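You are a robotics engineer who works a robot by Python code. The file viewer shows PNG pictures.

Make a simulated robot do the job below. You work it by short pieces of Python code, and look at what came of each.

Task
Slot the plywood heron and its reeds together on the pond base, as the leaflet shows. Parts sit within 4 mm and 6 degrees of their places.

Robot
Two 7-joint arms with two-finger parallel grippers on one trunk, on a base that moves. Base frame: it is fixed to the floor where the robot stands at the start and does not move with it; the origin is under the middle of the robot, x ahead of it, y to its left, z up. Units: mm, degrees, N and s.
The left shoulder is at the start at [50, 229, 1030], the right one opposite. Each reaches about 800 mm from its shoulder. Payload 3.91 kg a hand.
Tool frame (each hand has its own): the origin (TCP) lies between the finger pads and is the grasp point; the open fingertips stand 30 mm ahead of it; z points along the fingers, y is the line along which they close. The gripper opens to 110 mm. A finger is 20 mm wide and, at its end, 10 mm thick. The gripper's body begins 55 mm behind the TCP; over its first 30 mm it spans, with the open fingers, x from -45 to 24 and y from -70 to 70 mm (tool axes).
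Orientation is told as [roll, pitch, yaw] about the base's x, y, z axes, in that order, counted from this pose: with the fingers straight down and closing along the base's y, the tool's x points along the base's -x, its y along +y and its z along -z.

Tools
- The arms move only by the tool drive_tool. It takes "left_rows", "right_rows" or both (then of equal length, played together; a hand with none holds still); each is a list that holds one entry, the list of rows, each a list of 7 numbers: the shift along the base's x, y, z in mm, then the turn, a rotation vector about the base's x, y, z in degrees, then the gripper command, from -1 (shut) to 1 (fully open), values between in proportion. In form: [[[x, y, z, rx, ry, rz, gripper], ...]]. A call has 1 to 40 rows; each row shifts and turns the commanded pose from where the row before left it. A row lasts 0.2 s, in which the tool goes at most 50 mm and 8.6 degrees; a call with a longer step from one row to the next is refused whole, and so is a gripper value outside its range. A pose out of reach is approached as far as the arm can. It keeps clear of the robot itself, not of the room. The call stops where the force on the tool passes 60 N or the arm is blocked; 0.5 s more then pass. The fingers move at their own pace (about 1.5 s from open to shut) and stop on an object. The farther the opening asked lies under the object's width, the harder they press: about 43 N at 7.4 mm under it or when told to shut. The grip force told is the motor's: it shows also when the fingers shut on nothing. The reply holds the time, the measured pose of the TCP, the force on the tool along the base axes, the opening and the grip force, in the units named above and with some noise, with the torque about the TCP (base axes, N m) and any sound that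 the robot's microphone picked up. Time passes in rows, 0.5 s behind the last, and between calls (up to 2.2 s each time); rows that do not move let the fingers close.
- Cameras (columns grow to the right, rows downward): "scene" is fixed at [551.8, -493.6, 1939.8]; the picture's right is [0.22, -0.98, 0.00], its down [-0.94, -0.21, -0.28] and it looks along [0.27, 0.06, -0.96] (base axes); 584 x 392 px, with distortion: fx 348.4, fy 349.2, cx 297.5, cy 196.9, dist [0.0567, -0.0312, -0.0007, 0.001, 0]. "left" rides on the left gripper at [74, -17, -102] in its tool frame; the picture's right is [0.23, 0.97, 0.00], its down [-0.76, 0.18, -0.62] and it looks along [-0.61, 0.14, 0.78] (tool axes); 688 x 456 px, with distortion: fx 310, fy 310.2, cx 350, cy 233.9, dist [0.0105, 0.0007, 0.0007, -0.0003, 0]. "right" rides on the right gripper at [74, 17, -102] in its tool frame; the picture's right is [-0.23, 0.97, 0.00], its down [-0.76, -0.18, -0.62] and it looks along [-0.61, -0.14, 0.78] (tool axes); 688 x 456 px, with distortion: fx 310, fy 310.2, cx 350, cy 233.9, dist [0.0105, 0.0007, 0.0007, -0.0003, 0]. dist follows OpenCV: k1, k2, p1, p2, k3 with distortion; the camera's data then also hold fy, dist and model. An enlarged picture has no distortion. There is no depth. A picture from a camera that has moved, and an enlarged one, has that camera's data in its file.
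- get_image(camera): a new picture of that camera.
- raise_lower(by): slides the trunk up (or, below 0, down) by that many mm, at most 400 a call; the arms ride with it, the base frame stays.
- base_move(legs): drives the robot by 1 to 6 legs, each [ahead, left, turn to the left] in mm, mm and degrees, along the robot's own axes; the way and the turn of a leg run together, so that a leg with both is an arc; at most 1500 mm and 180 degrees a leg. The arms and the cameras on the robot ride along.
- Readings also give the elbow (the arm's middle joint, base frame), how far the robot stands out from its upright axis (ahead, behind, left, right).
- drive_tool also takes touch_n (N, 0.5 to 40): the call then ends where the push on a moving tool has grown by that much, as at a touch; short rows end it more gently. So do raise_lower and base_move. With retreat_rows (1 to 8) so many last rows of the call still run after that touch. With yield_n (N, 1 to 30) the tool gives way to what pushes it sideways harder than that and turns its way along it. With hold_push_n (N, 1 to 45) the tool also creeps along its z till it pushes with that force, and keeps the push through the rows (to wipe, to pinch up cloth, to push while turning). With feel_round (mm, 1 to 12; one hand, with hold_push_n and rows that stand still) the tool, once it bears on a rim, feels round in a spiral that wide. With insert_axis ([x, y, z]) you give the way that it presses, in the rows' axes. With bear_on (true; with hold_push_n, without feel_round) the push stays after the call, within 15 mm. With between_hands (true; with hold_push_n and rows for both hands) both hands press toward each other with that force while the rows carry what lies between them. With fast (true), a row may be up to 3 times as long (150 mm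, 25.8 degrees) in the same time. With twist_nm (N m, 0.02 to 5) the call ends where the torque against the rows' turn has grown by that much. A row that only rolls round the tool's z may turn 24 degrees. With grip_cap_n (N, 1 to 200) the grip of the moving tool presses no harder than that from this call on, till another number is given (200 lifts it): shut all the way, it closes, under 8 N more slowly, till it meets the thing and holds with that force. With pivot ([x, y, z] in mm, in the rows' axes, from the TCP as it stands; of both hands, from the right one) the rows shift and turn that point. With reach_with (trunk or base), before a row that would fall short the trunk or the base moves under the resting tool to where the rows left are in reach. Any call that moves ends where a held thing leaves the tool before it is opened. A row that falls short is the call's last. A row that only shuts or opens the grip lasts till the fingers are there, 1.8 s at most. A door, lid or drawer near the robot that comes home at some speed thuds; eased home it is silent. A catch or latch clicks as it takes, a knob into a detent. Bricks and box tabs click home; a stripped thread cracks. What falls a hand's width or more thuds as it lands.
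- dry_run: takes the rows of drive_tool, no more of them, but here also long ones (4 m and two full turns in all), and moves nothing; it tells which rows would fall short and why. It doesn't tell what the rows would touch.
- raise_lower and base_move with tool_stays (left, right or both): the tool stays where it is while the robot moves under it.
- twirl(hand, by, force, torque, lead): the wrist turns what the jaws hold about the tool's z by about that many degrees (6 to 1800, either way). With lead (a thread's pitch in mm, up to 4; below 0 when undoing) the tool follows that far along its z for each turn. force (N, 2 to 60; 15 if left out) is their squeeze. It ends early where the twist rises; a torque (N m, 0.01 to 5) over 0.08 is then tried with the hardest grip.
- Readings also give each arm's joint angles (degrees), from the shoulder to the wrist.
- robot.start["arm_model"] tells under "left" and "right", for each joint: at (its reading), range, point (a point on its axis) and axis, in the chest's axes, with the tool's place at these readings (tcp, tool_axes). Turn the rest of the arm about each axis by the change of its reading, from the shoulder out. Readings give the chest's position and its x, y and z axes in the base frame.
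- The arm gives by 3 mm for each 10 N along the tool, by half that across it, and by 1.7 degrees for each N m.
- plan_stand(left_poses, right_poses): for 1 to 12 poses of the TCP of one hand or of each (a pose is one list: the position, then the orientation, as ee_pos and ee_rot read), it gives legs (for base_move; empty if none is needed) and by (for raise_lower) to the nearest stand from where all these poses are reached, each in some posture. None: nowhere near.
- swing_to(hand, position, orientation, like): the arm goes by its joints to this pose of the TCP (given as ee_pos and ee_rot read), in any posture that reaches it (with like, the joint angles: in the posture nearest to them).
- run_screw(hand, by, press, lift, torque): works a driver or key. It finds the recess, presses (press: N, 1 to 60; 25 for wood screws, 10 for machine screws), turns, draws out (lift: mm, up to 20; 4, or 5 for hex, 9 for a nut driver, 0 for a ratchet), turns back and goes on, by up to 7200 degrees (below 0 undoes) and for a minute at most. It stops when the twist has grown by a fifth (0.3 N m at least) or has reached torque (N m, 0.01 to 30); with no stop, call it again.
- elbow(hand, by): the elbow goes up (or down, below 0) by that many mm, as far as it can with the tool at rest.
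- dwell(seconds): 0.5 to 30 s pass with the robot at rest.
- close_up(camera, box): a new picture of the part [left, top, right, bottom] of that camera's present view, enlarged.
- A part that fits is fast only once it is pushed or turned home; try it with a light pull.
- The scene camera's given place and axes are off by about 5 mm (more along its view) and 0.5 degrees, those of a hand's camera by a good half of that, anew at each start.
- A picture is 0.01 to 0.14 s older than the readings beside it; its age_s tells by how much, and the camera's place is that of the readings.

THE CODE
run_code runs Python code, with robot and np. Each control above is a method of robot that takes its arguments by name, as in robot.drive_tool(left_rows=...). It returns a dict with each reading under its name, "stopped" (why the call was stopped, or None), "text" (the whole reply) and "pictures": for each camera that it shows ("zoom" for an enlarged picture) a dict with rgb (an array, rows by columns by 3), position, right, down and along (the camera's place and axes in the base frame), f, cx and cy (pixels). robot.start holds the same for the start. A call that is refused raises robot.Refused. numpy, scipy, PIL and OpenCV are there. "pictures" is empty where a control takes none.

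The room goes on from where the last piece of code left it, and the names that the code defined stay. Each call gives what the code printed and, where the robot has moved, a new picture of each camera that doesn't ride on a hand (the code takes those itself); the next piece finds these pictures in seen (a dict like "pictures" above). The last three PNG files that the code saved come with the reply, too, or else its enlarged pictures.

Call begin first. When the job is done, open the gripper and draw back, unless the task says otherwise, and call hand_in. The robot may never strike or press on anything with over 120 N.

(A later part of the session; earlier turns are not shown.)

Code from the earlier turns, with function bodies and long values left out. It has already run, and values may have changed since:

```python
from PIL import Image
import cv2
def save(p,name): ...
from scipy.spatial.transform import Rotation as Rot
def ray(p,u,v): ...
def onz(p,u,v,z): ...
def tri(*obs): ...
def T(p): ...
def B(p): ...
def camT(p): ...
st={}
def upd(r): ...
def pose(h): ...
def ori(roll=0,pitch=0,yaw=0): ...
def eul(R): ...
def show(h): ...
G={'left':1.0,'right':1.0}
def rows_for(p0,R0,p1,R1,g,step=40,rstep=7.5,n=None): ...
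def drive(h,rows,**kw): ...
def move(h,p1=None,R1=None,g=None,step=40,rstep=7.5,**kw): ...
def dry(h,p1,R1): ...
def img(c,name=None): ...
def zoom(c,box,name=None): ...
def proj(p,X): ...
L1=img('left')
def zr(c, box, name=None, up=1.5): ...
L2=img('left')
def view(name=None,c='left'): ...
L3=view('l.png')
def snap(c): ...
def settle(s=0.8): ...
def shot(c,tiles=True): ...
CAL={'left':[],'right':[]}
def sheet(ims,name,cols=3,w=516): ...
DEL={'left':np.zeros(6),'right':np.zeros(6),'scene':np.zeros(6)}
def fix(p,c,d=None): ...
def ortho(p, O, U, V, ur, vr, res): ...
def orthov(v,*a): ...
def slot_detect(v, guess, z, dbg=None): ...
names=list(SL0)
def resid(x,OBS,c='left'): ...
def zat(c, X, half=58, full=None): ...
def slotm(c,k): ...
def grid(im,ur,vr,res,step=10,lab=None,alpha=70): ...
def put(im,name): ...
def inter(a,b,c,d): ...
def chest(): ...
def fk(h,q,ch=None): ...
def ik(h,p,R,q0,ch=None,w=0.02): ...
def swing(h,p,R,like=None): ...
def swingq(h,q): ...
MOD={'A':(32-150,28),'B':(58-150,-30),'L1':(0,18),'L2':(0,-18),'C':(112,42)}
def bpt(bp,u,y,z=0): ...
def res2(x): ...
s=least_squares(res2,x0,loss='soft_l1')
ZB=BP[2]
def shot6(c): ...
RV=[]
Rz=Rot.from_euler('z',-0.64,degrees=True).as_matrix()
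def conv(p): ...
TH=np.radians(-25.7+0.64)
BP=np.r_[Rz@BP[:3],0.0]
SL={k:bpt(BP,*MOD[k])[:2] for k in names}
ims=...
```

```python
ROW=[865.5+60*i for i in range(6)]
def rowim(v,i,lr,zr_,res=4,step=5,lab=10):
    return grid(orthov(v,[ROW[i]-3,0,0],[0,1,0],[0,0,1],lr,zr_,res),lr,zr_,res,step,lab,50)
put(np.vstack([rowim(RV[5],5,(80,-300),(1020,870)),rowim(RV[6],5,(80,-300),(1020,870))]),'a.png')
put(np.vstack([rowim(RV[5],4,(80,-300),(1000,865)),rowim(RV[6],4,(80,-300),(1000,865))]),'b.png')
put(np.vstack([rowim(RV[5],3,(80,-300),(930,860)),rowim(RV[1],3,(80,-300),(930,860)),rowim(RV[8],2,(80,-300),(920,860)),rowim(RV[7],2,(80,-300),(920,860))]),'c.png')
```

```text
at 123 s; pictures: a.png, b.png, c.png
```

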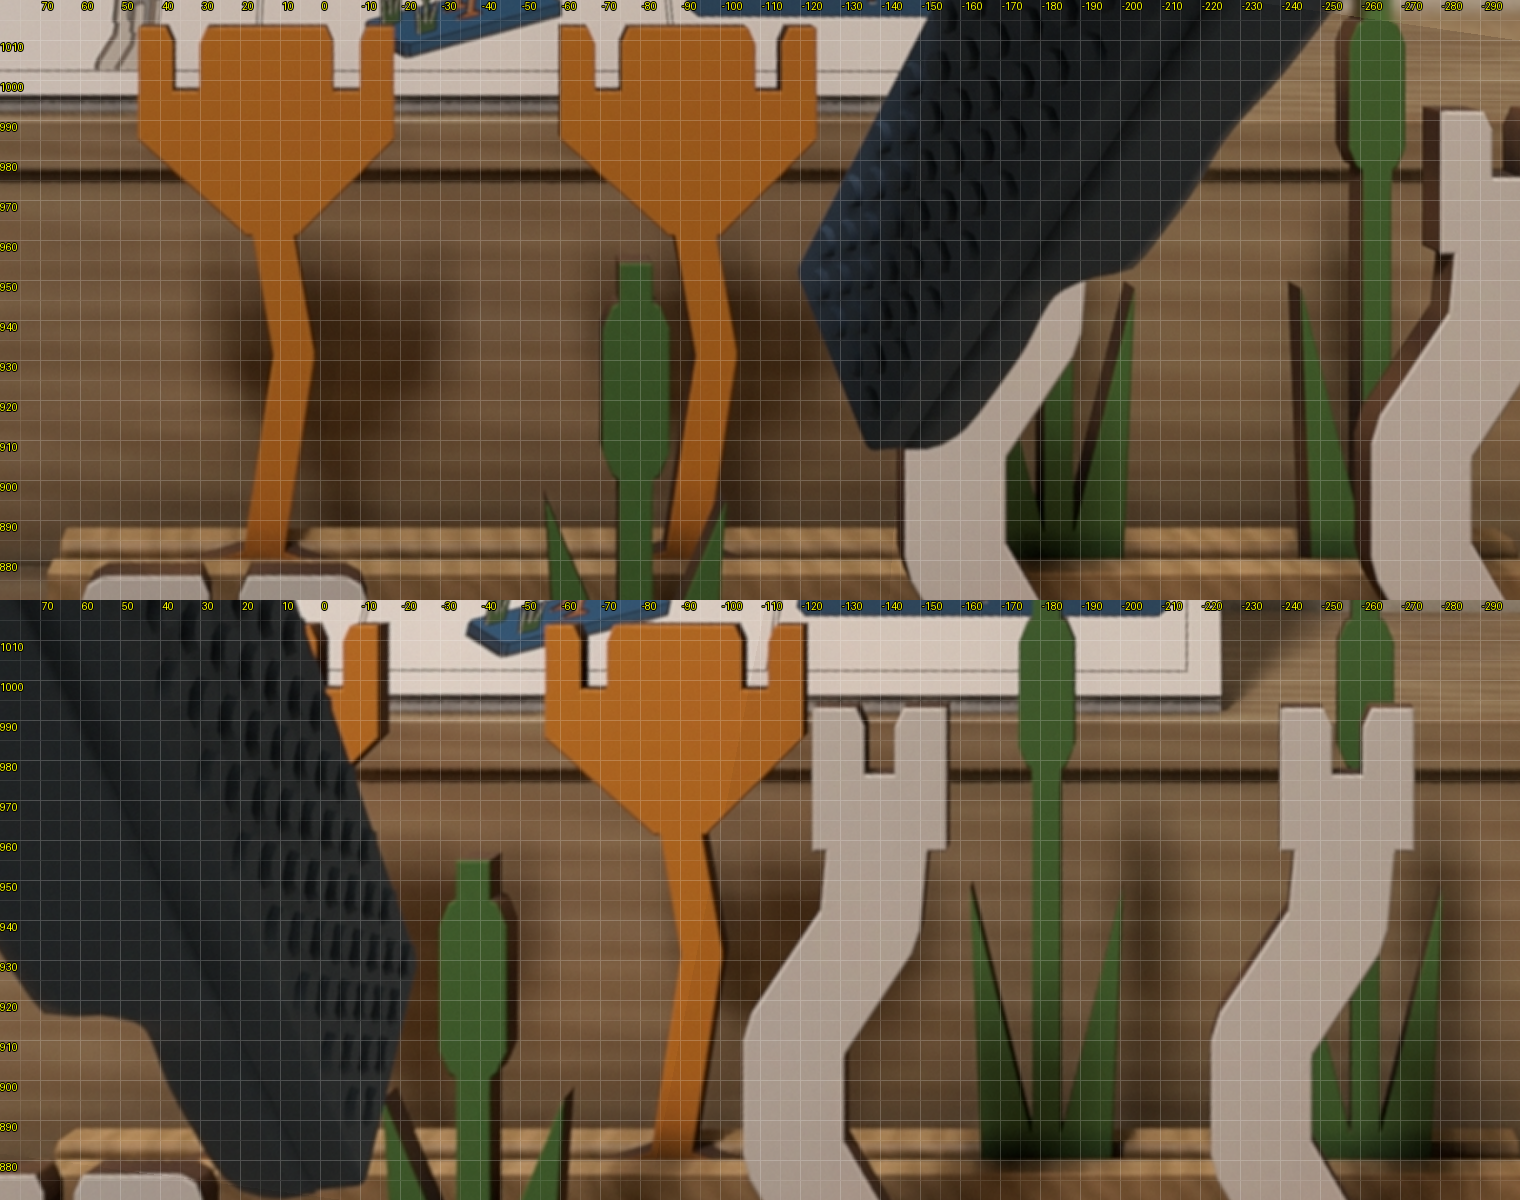

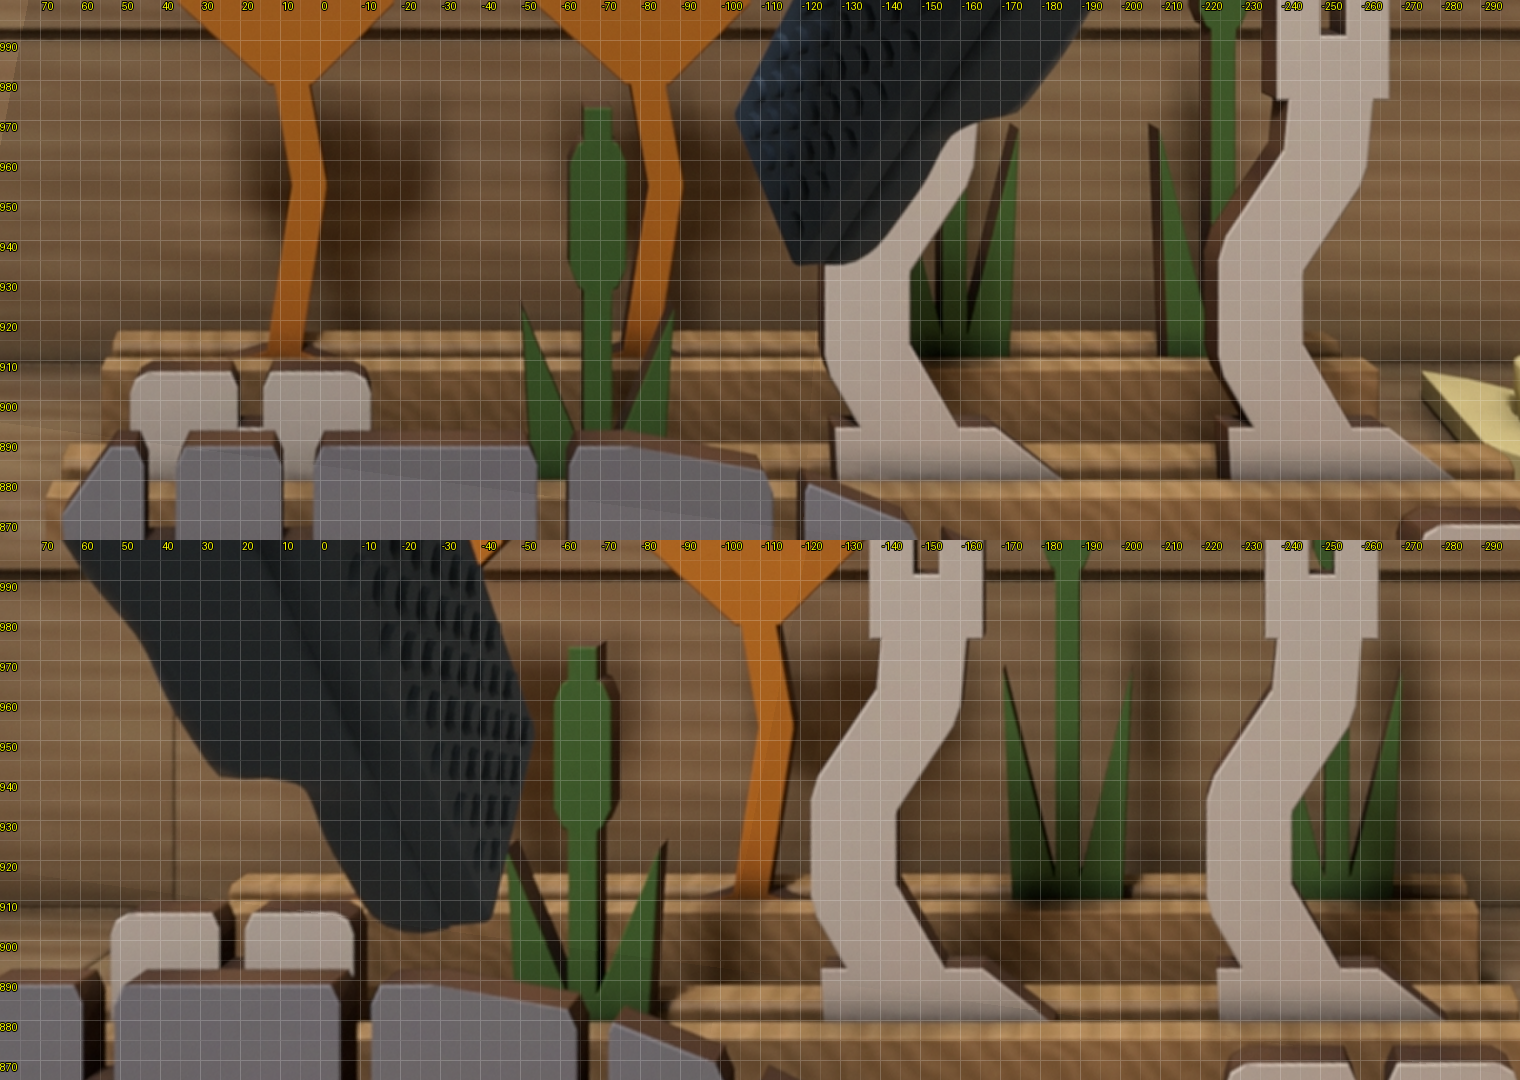

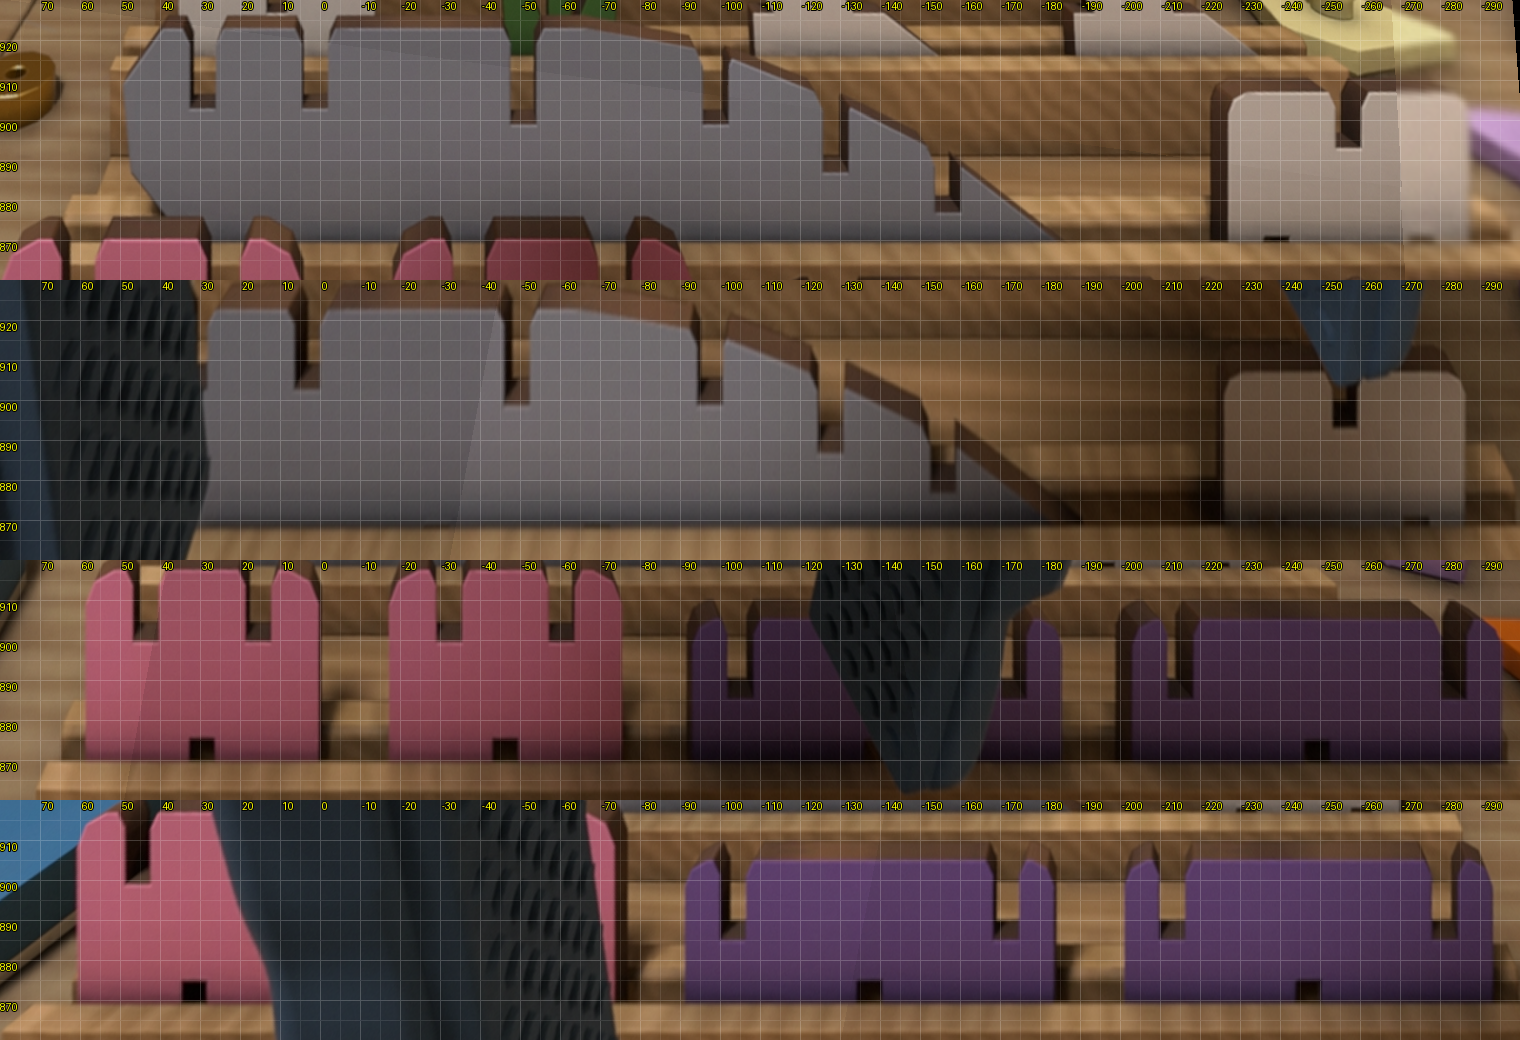

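```python
put(np.vstack([rowim(RV[8],1,(80,-300),(915,860)),rowim(RV[7],1,(80,-300),(915,860)),rowim(RV[8],0,(80,-300),(915,860)),rowim(RV[7],0,(80,-300),(915,860)),rowim(RV[6],5,(80,-300),(1050,990)),rowim(RV[6],4,(80,-300),(1020,970))]),'c.png')
put(grid(orthov(RV[4],[0,0,850],[0,1,0],[1,0,0],(200,-100),(1350,1050),3),(200,-100),(1350,1050),3,10,20),'a.png')
put(grid(orthov(RV[5],[0,0,850],[0,1,0],[1,0,0],(300,-300),(1400,1050),2),(300,-300),(1400,1050),2,10,20),'b.png')
```

```text
at 123 s; pictures: c.png, a.png, b.png
```

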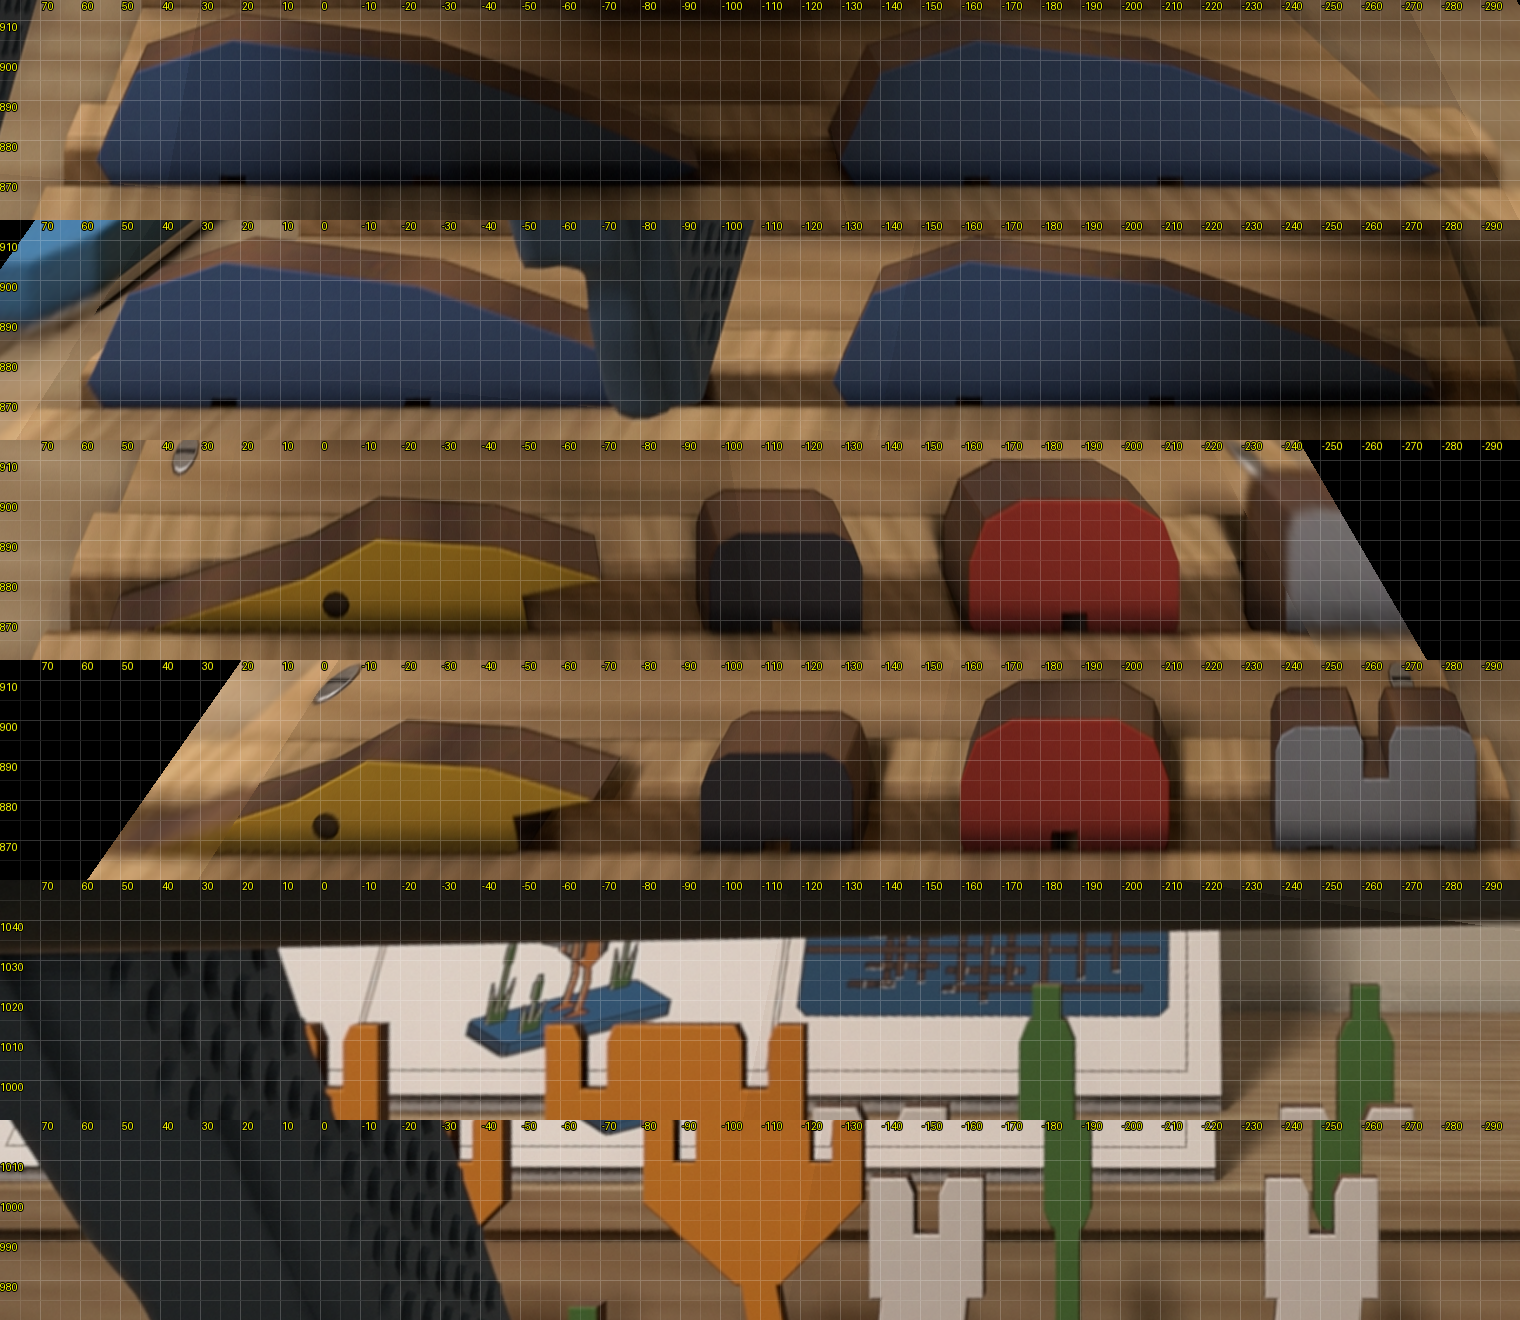

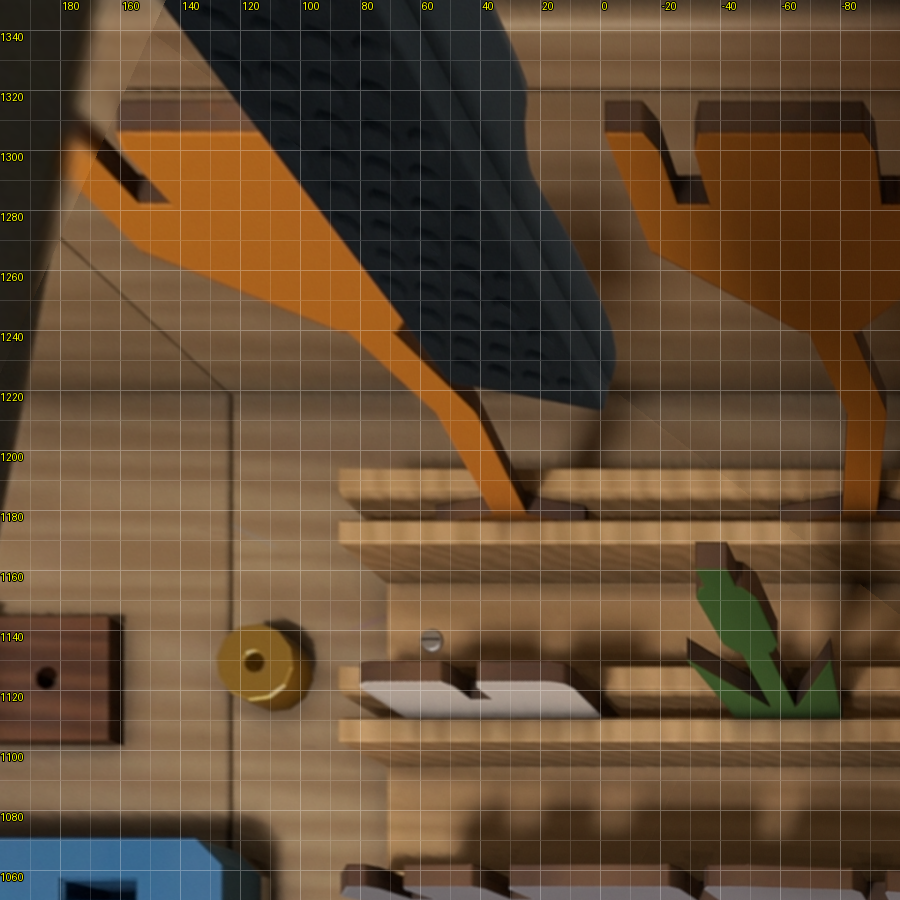

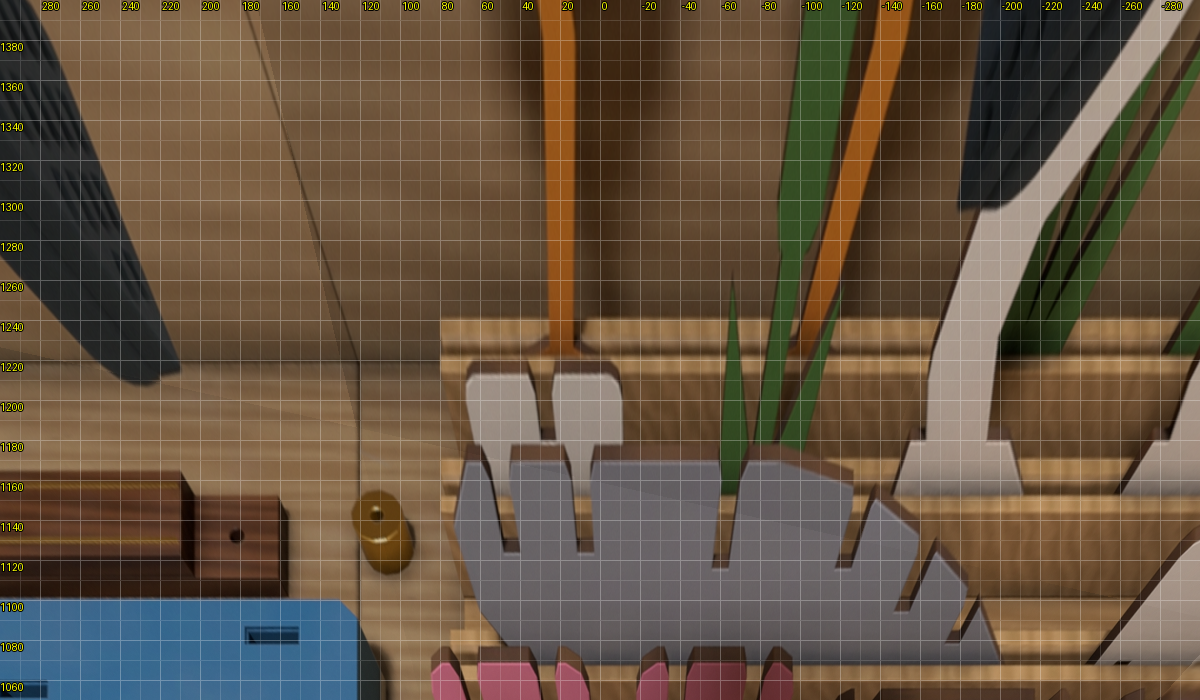

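```python
move('right',[830,-60,1150],ori(0,0,40)); 
print(dry('right',[800,-150,1150],ori(0,20,90)))
move('right',[800,-150,1150],ori(0,20,90)); show('right'); settle()
Vd=view('a.png','right')
conv(L1);conv(L2)
for a,b in [((190,379),(10,411)),((601,372),(444,357))]:
    pass
print(tri((fix(L1,'left'),687-190,455-379),(fix(L2,'left'),687-10,455-411)), tri((fix(L1,'left'),687-398,455-177),(fix(L2,'left'),687-285,455-183)))
r=robot.close_up(camera='scene',box=[100,190,320,392]); save(r['pictures']['zoom'],'z.png')
```

```text
every row is in reach
right pos [ 801.05 -150.25 1147.9 ] rot [-0.3  19.9  90.06] F [-0.12  0.5  -0.4 ] w 109.7 gf 0.0 q [140.3, 39.6, -102.6, 122.1, 128.0, -107.6, -14.5] stop None
(array([1217.84,  187.79,  985.86]), [0.04, 0.04]) (array([1352.5 ,   20.48, 1216.64]), [0.3, 0.3])
at 127 s; pictures: scene, a.png, z.png
```

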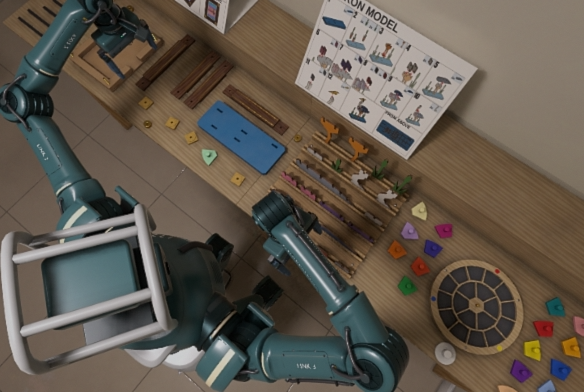

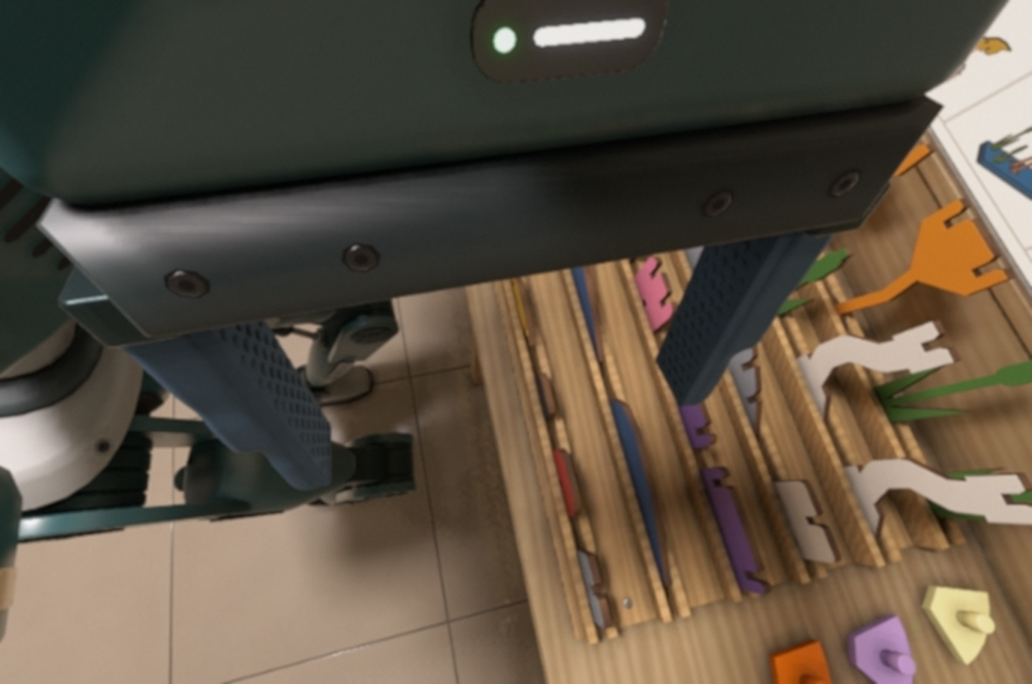

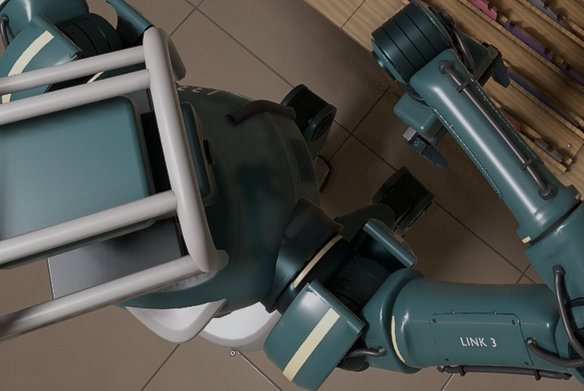

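```python
Zs=camT(r['pictures']['zoom']); V=fix(Vd,'right')
def o15(u,v): return (687-u/1.5,455-v/1.5)
print('knee',tri((V,*o15(413,487)),(Zs,434,197)), tri((V,*o15(413,437)),(Zs,404,167)))
print('foot',onz(V,*o15(374,380),0),onz(V,*o15(374,380),60))
print('edge',onz(V,*o15(468,290),850),onz(V,*o15(543,680),850),'leg',onz(V,*o15(471,385),0))
print(T([*st['robot x, y, heading'][:2],0]),st['robot x, y, heading'],chest()[0],st['stands out'])
```

```text
knee (array([ 698.56, -145.83,  406.34]), [0.11, 0.11]) (array([707.21, -50.34, 343.77]), [2.31, 2.31])
foot [597.68 169.22   0.  ] [606.5  152.64  60.  ]
edge [823.32   6.66 850.  ] [ 817.07 -323.09  850.  ] leg [854.64 102.6    0.  ]
[511.71  42.88   0.  ] [481.7, -177.9, -25.9] [ 509.47   41.06 1131.  ] [487.0, 295.0, 572.0, 475.0]
at 127 s; pictures: none, as the robot has not moved
```

```python
CAMT={'left':np.array([74,-17,-102.]),'right':np.array([74,17,-102.])}
DIRT={'left':np.array([-0.344,0.077,0.997]),'right':np.array([-0.344,-0.077,0.997])}
def lookpose(h,X,az,dep,dist):
    # tool pose that puts X in the free middle of the picture; az: bearing of the view (0 = ahead, 90 = to the left)
    R=ori(0,-(71-dep),0); d=R@DIRT[h]; a0=np.degrees(np.arctan2(d[1],d[0]))
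    R=ori(0,-(71-dep),az-a0); d=R@DIRT[h]; d/=np.linalg.norm(d)
    return np.array(X,float)-d*dist-R@CAMT[h],R
def gw(w): return 2*w/110-1
def goto(h,p,R,g=None,tol=0.4,n=4,**kw):
    r=move(h,p,R,g,**kw)
    if r['stopped']: return r
    for i in range(n):
        settle(0.5); a,A=pose(h)
        if np.abs(a-p).max()<tol and np.linalg.norm(Rot.from_matrix(A@R.T).as_rotvec(degrees=True))<0.25: break
        r=move(h,p,R)
        if r['stopped']: break
    return r
move('right',[880,-150,1150],ori(0,-30,70))
move('left',[950,280,1150],ori(0,0,90),g=gw(24)); 
goto('left',np.array([950,280,1030.]),ori(0,0,90)); show('left')
p,R=lookpose('right',[950,280,1080],90,10,330); print(p,eul(R),dry('right',p,R))
for i in range(8):
    drive('left',[[*B([0.4 if i<4 else -0.4,0,0]),0,0,0,G['left']]]); settle(0.5); print(pose('left')[0],eul(pose('left')[1]))
```

```text
left pos [ 949.69  278.36 1030.1 ] rot [-0.1   0.   90.06] F [-0.66  0.46 -0.1 ] w 23.7 gf 0.1 q [117.3, 53.5, -108.0, 106.8, -73.5, 89.7, -37.9] stop None
[ 957.71   80.95 1152.22] [  0.   -61.    94.24] every row is in reach
[ 949.91  277.91 1030.2 ] [-0.1   0.   90.06]
[ 951.25  279.53 1029.7 ] [-0.1   0.   90.06]
[ 951.29  279.44 1029.7 ] [-0.1   0.   90.06]
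[ 952.52  278.69 1030.4 ] [-0.1   0.   90.06]
[ 951.21  278.19 1030.8 ] [-0.1   0.   90.06]
[ 950.36  278.35 1030.1 ] [-0.1   0.   90.06]
[ 950.36  278.35 1030.  ] [-0.1   0.   90.06]
[ 949.69  279.79 1030.4 ] [-0.1   0.   90.06]
at 144 s; pictures: scene
```

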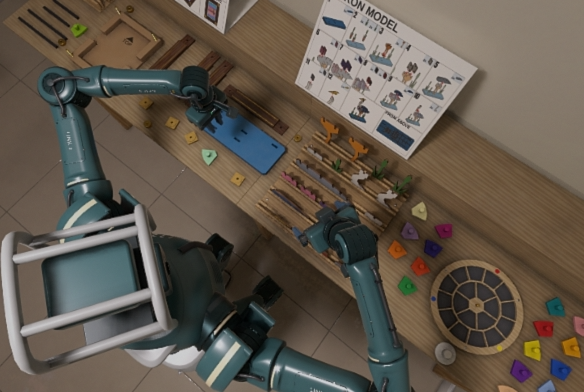

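```python
def ln(): print(round(st['time'],1),pose('left')[0],eul(pose('left')[1]),chest()[0],st['left_joint angles'])
for i in range(4): settle(0.5); ln()
print('zero rows')
for i in range(3): drive('left',[[0,0,0,0,0,0,G['left']]]*2); ln()
for d in ([0,1,0],[0,1,0],[0,-2,0],[0,0,-3]):
    print('step',d)
    drive('left',[[*B(d),0,0,0,G['left']]]); ln()
    for i in range(4): settle(0.6); ln()
```

```text
144.6 [ 949.64  279.89 1030.4 ] [-0.1   0.   90.06] [ 509.47   41.06 1130.6 ] [117.2, 53.3, -107.9, 106.7, -73.5, 89.7, -37.9]
145.1 [ 949.64  279.89 1030.3 ] [-0.1   0.   90.06] [ 509.47   41.06 1130.6 ] [117.2, 53.3, -107.9, 106.7, -73.5, 89.7, -37.9]
145.7 [ 949.64  279.89 1030.3 ] [-0.1   0.   90.06] [ 509.47   41.06 1130.6 ] [117.2, 53.3, -107.9, 106.7, -73.5, 89.7, -37.9]
146.2 [ 949.64  279.89 1030.4 ] [-0.1   0.   90.06] [ 509.47   41.06 1130.6 ] [117.2, 53.3, -107.9, 106.7, -73.5, 89.7, -37.9]
zero rows
146.6 [ 949.64  279.89 1030.4 ] [-0.1   0.   90.06] [ 509.47   41.06 1130.6 ] [117.2, 53.3, -107.9, 106.7, -73.5, 89.7, -37.9]
147.1 [ 949.64  279.89 1030.4 ] [-0.1   0.   90.06] [ 509.47   41.06 1130.6 ] [117.2, 53.3, -107.9, 106.7, -73.5, 89.7, -37.9]
147.6 [ 949.64  279.89 1030.4 ] [-0.1   0.   90.06] [ 509.47   41.06 1130.6 ] [117.2, 53.3, -107.9, 106.7, -73.5, 89.7, -37.9]
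step [0, 1, 0]
148.1 [ 950.95  280.16 1030.7 ] [-0.1   0.   90.06] [ 509.47   41.06 1130.6 ] [117.2, 53.4, -107.9, 106.6, -73.6, 89.7, -38.1]
148.7 [ 951.04  280.21 1030.7 ] [-0.1   0.   90.06] [ 509.47   41.06 1130.6 ] [117.2, 53.5, -107.9, 106.6, -73.6, 89.8, -38.1]
149.3 [ 951.04  280.21 1030.7 ] [-0.1   0.   90.06] [ 509.47   41.06 1130.6 ] [117.2, 53.4, -107.9, 106.6, -73.6, 89.8, -38.1]
149.9 [ 950.99  280.07 1030.7 ] [-0.1   0.   90.06] [ 509.47   41.06 1130.6 ] [117.2, 53.4, -107.9, 106.6, -73.6, 89.8, -38.1]
150.5 [ 950.99  280.07 1030.7 ] [-0.1   0.   90.06] [ 509.47   41.06 1130.6 ] [117.2, 53.4, -107.9, 106.6, -73.6, 89.8, -38.1]
step [0, 1, 0]
151.0 [ 950.06  280.19 1030.1 ] [-0.1   0.   90.06] [ 509.47   41.06 1130.6 ] [117.2, 53.6, -107.9, 106.6, -73.6, 89.8, -38.3]
151.6 [ 950.15  280.23 1030.1 ] [-0.1   0.   90.06] [ 509.47   41.06 1130.6 ] [117.2, 53.6, -107.9, 106.6, -73.6, 89.8, -38.3]
152.2 [ 950.1  280.1 1030.1] [-0.1   0.   90.06] [ 509.47   41.06 1130.6 ] [117.2, 53.6, -107.9, 106.6, -73.6, 89.8, -38.3]
152.8 [ 950.1  280.1 1030.1] [-0.1   0.   90.06] [ 509.47   41.06 1130.6 ] [117.2, 53.6, -107.9, 106.6, -73.6, 89.8, -38.3]
153.4 [ 950.1  280.1 1030.1] [-0.1   0.   90.06] [ 509.47   41.06 1130.6 ] [117.2, 53.6, -107.9, 106.6, -73.6, 89.8, -38.3]
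step [0, -2, 0]
154.0 [ 949.4   279.22 1030.1 ] [-0.1   0.   90.06] [ 509.47   41.06 1130.6 ] [117.2, 53.4, -107.8, 106.6, -73.6, 89.8, -38.0]
154.6 [ 949.45  279.13 1030.1 ] [-0.1   0.   90.06] [ 509.47   41.06 1130.6 ] [117.2, 53.4, -107.8, 106.6, -73.6, 89.8, -38.0]
155.2 [ 949.4   279.22 1030.1 ] [-0.1   0.   90.06] [ 509.47   41.06 1130.6 ] [117.2, 53.4, -107.8, 106.6, -73.6, 89.8, -38.0]
155.8 [ 949.4   279.22 1030.1 ] [-0.1   0.   90.06] [ 509.47   41.06 1130.6 ] [117.2, 53.4, -107.8, 106.6, -73.6, 89.8, -38.0]
156.4 [ 949.4   279.22 1030.1 ] [-0.1   0.   90.06] [ 509.47   41.06 1130.6 ] [117.2, 53.4, -107.8, 106.6, -73.6, 89.8, -38.0]
step [0, 0, -3]
156.9 [ 949.36  279.31 1027.5 ] [ 0.   -0.1  90.06] [ 509.47   41.06 1130.6 ] [116.8, 53.4, -108.0, 106.8, -73.9, 89.4, -37.9]
157.5 [ 949.36  279.31 1027.6 ] [-0.1   0.   90.06] [ 509.38   41.02 1130.6 ] [116.8, 53.4, -108.0, 106.8, -73.9, 89.4, -37.9]
158.1 [ 949.36  279.31 1027.7 ] [-0.1   0.   90.06] [ 509.47   41.06 1130.6 ] [116.8, 53.4, -108.0, 106.8, -73.9, 89.4, -37.9]
158.7 [ 949.36  279.31 1027.6 ] [-0.1   0.   90.06] [ 509.47   41.06 1130.6 ] [116.8, 53.4, -108.0, 106.8, -73.9, 89.4, -37.9]
159.3 [ 949.36  279.31 1027.6 ] [-0.1   0.   90.06] [ 509.47   41.06 1130.6 ] [116.8, 53.4, -108.0, 106.8, -73.9, 89.4, -37.9]
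at 159 s; pictures: scene
```

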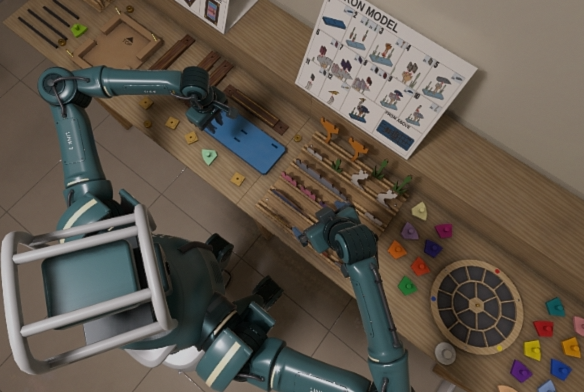

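```python
move('left',[1005,240,980],ori(0,0,90)); settle(1)
f=img('left'); u,v=proj(fix(f,'left'),[*SL['L1'],ZB])[0]; box=[u-57,v-38,u+57,v+38]
ref=zoom('left',box); cum=np.zeros(3); p00=pose('left')[0]
def slotxy(t):
    q=dict(t)
    for k in ['position','right','down','along']: q[k]=ref[k]
    o=slot_detect({'tiles':[q],'full':f,'c':'left'},SL['L1'],ZB); return o[2][:2]
x0=slotxy(ref)
for d in [(0.4,0,0)]*3+[(-0.4,0,0)]*4+[(0,0.5,0)]*3+[(0,-0.5,0)]*4+[(0.4,0.5,0)]:
    drive('left',[[*B(d),0,0,0,G['left']]]); settle(0.5); cum+=d
    t=zoom('left',box); print(cum[:2],'seen',x0-slotxy(t),'read',pose('left')[0]-p00)
Image.new('RGB',(8,8)).save('n.png')
```

```text
Traceback (most recent call last):
  File "code36", line 9, in <module>
    x0=slotxy(ref)
  File "code36", line 8, in slotxy
    o=slot_detect({'tiles':[q],'full':f,'c':'left'},SL['L1'],ZB); return o[2][:2]
                                                                         ~^^^
TypeError: 'NoneType' object is not subscriptable
at 161 s; pictures: scene, 447_zoom.png
```

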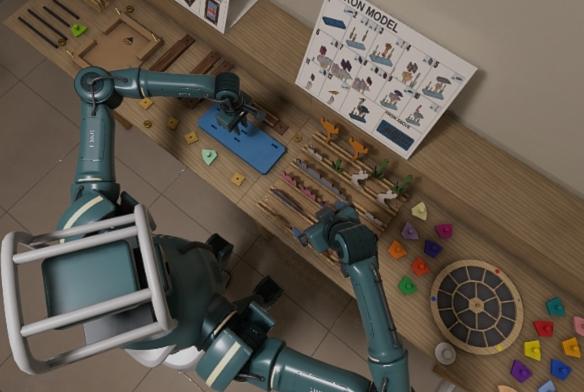

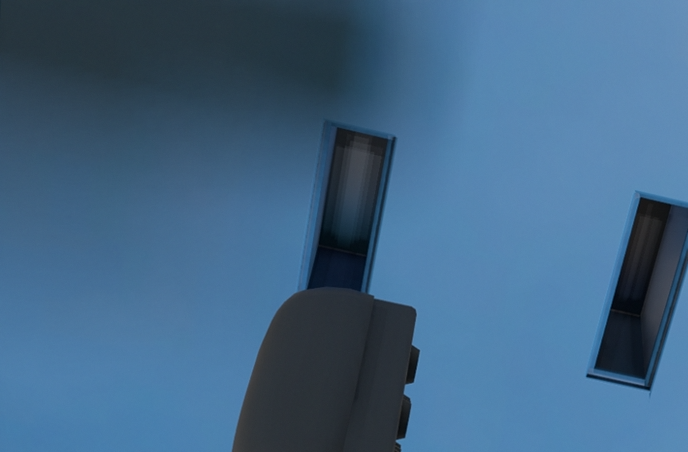

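```python
move('left',[1005,265,980],ori(0,0,90)); settle(1)
f=img('left'); u,v=proj(fix(f,'left'),[*SL['L1'],ZB])[0]; box=[u-66,v-44,u+66,v+44]
ref=zoom('left',box); cum=np.zeros(3); p00=pose('left')[0]
x0=slotxy(ref)
for d in [(0.4,0,0)]*3+[(-0.4,0,0)]*4+[(0,0.5,0)]*3+[(0,-0.5,0)]*4+[(0.4,0.5,0)]:
    drive('left',[[*B(d),0,0,0,G['left']]]); settle(0.5); cum+=d
    t=zoom('left',box); print(cum[:2],'seen',x0-slotxy(t),'read',pose('left')[0]-p00)
Image.new('RGB',(8,8)).save('n.png')
```

```text
Traceback (most recent call last):
  File "code37", line 5, in <module>
    x0=slotxy(ref)
  File "code36", line 8, in slotxy
    o=slot_detect({'tiles':[q],'full':f,'c':'left'},SL['L1'],ZB); return o[2][:2]
                                                                         ~^^^
TypeError: 'NoneType' object is not subscriptable
at 163 s; pictures: scene, 452_zoom.png
```

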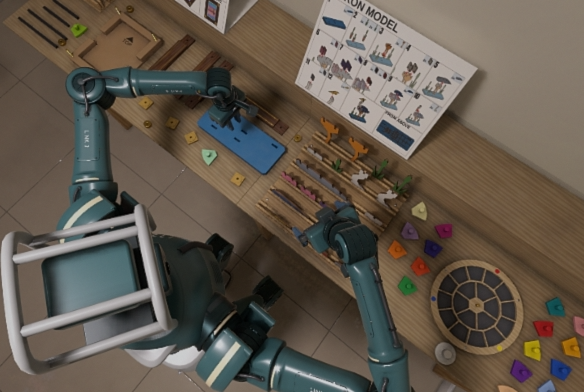

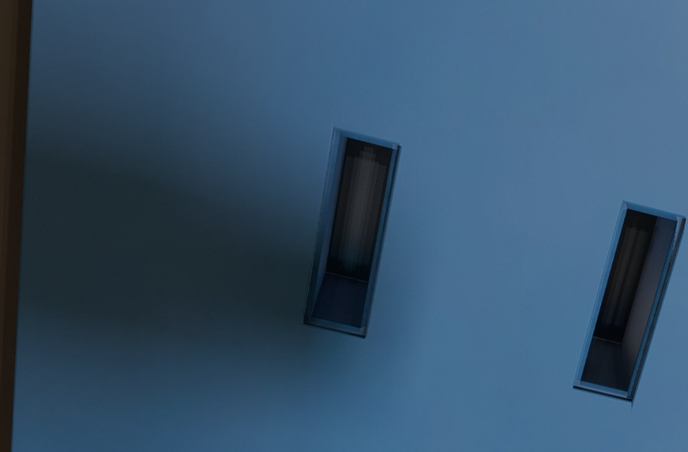

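```python
def gradim(im): 
    g=cv2.GaussianBlur(im.astype(np.float32).mean(2),(0,0),1.0); return g-cv2.GaussianBlur(g,(0,0),6)
tp=gradim(ref['rgb'])[110:350,290:415]
def shift(t):
    m=cv2.matchTemplate(gradim(t['rgb']),tp,cv2.TM_CCOEFF_NORMED); y,x=np.unravel_index(m.argmax(),m.shape)
    q=fix(ref,'left'); return onz(q,352,230,ZB)[:2]-onz(q,352+x-290,230+y-110,ZB)[:2]
for d in [(0.4,0,0)]*3+[(-0.4,0,0)]*4+[(0,0.5,0)]*3+[(0,-0.5,0)]*4+[(0.4,0.5,0)]:
    drive('left',[[*B(d),0,0,0,G['left']]]); settle(0.5); cum+=d
    t=zoom('left',box); print(cum[:2],'seen',shift(t),'read',pose('left')[0]-p00)
Image.new('RGB',(8,8)).save('n.png')
```

```text
[0.4 0. ] seen [0. 0.] read [-0.09 -0.04  0.  ]
[0.8 0. ] seen [0.79 0.57] read [ 0.88 -0.69 -0.1 ]
[1.2 0. ] seen [0.79 0.57] read [ 0.88 -0.69  0.  ]
[0.8 0. ] seen [0.79 0.57] read [ 0.88 -0.69  0.  ]
[0.4 0. ] seen [0.79 0.57] read [ 0.88 -0.69  0.  ]
[0. 0.] seen [0.79 0.57] read [ 0.88 -0.69  0.  ]
[-0.4  0. ] seen [0.14 1.4 ] read [-0.02  0.98 -0.2 ]
[-0.4  0.5] seen [0.14 1.4 ] read [-0.02  0.98 -0.2 ]
[-0.4  1. ] seen [-0.51  2.23] read [-0.89  1.9   1.2 ]
[-0.4  1.5] seen [-0.49  2.11] read [-0.89  1.9   1.2 ]
[-0.4  1. ] seen [-0.43  2.5 ] read [-0.67  1.67  0.6 ]
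[-0.4  0.5] seen [-0.43  2.5 ] read [-0.8   1.72  0.6 ]
[-0.4  0. ] seen [-0.23  1.31] read [-0.51  0.86  1.5 ]
[-0.4 -0.5] seen [-0.35  1.28] read [-0.38  1.04  1.5 ]
[0. 0.] seen [-0.21  2.67] read [1.12 1.85 1.5 ]
at 176 s; pictures: scene, n.png
```

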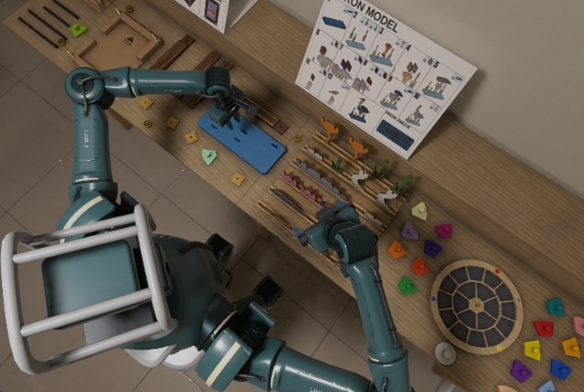

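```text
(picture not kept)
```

```python
move('left',[950,280,1030],ori(0,0,90),g=gw(24))
p,R=lookpose('right',[950,280,1080],90,10,330); move('right',p,R); show('right'); v1=shot6('right')
pl=pose('left')[0]
a=grid(orthov(v1,pl,[1,0,0],[0,0,1],(-100,100),(220,-40),3),(-100,100),(220,-40),3,10,20)
p,R=lookpose('right',[950,280,1080],25,10,300); print(p,eul(R)); d=dry('right',p,R); print(d)
if 'every' in d:
    move('right',p,R); show('right'); v2=shot6('right')
    b=grid(orthov(v2,pl,[0,1,0],[0,0,1],(100,-130),(220,-40),3),(100,-130),(220,-40),3,10,20)
    put(np.hstack([a,b]),'a.png')
else: put(a,'a.png')
```

```text
right pos [ 955.49   81.82 1151.7 ] rot [ -0.1  -61.    94.66] F [-0.14 -0.18  0.  ] w 109.7 gf 0.1 q [103.8, 31.4, -87.5, 94.7, 140.0, -48.2, -43.4] stop None
[ 799.64  201.38 1147.04] [  0.   -61.    29.24]
right hand would fall short: row 6 (row 6: the arm would meet the robot's body; short by 14.0 mm and 4.0 degrees; the last pose is in reach with the trunk moved by -50.0 mm; with reach_with the robot looks for a place from which the rows are in reach)
at 179 s; pictures: scene, a.png
```

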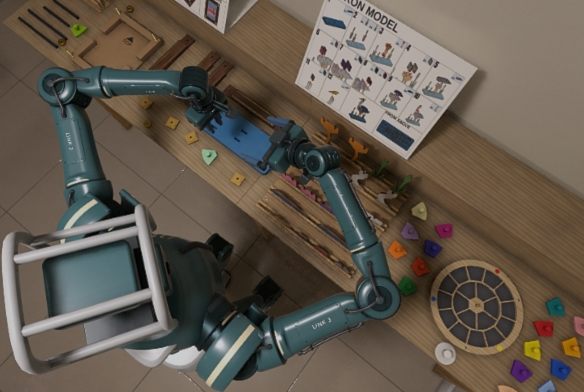

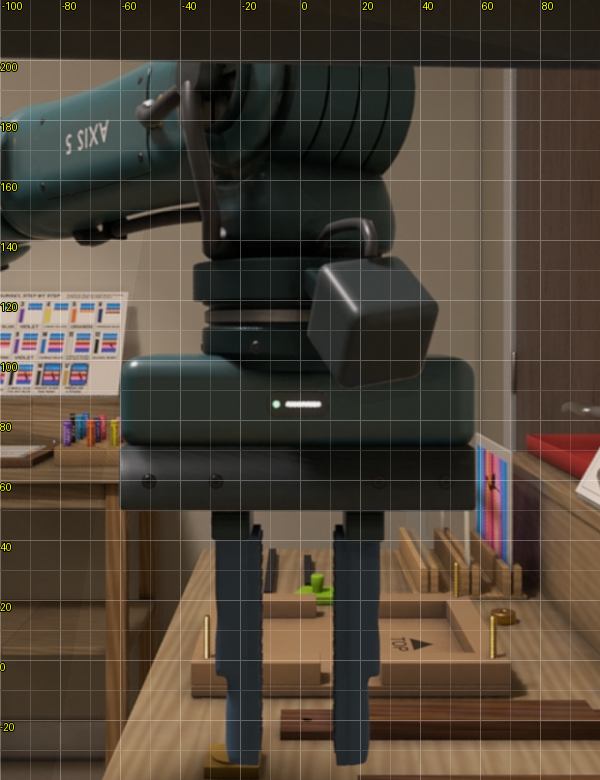

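```python
def rob(): 
    x,y,h=st['robot x, y, heading']; return np.r_[T([x,y,0])[:2],h-np.degrees(TH)]
def stand(a,l):
    r0=rob(); d=np.array([a,l])-r0[:2]; h=np.radians(r0[2])
    dd=np.array([[np.cos(h),np.sin(h)],[-np.sin(h),np.cos(h)]])@d
    legs=[]
    if abs(r0[2])>0.6: legs.append([0,0,float(-r0[2])]); dd=d
    legs.append([float(dd[0]),float(dd[1]),0])
    r=upd(robot.base_move(legs=legs)); print('stand',rob(),r['stopped']); return r
def parkR():
    r0=rob(); p,R=pose('right')
    if p[2]<1150: move('right',[p[0],p[1],p[2]+60],R)
    move('right',[r0[0]+360,r0[1]-200,1200],ori(0,-45,50))
def mv(h,p,R,g=None,**kw):
    d=dry(h,p,R)
    if 'every row' not in d: raise RuntimeError(d)
    return move(h,p,R,g,**kw)
Y90=ori(0,0,90)
parkR(); mv('left',[900,240,1200],Y90); show('left'); show('right')
stand(510,-330); 
r=robot.close_up(camera='scene',box=[330,220,584,392]); save(r['pictures']['zoom'],'z.png')
```

```text
left pos [ 901.15  239.11 1200.5 ] rot [-0.1   0.   90.16] F [-0.21  0.45  0.3 ] w 23.7 gf 0.0 q [133.5, 45.0, -97.6, 99.0, -55.5, 107.8, -31.3] stop None
right pos [ 875.04 -155.28 1200.3 ] rot [  0.7  -45.4   49.66] F [0.54 0.25 0.6 ] w 109.7 gf 0.1 q [141.7, 72.5, -102.2, 124.8, 120.7, -65.8, 6.3] stop None
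stand [ 504.58 -335.68   -0.04] None
at 187 s; pictures: scene, z.png
```

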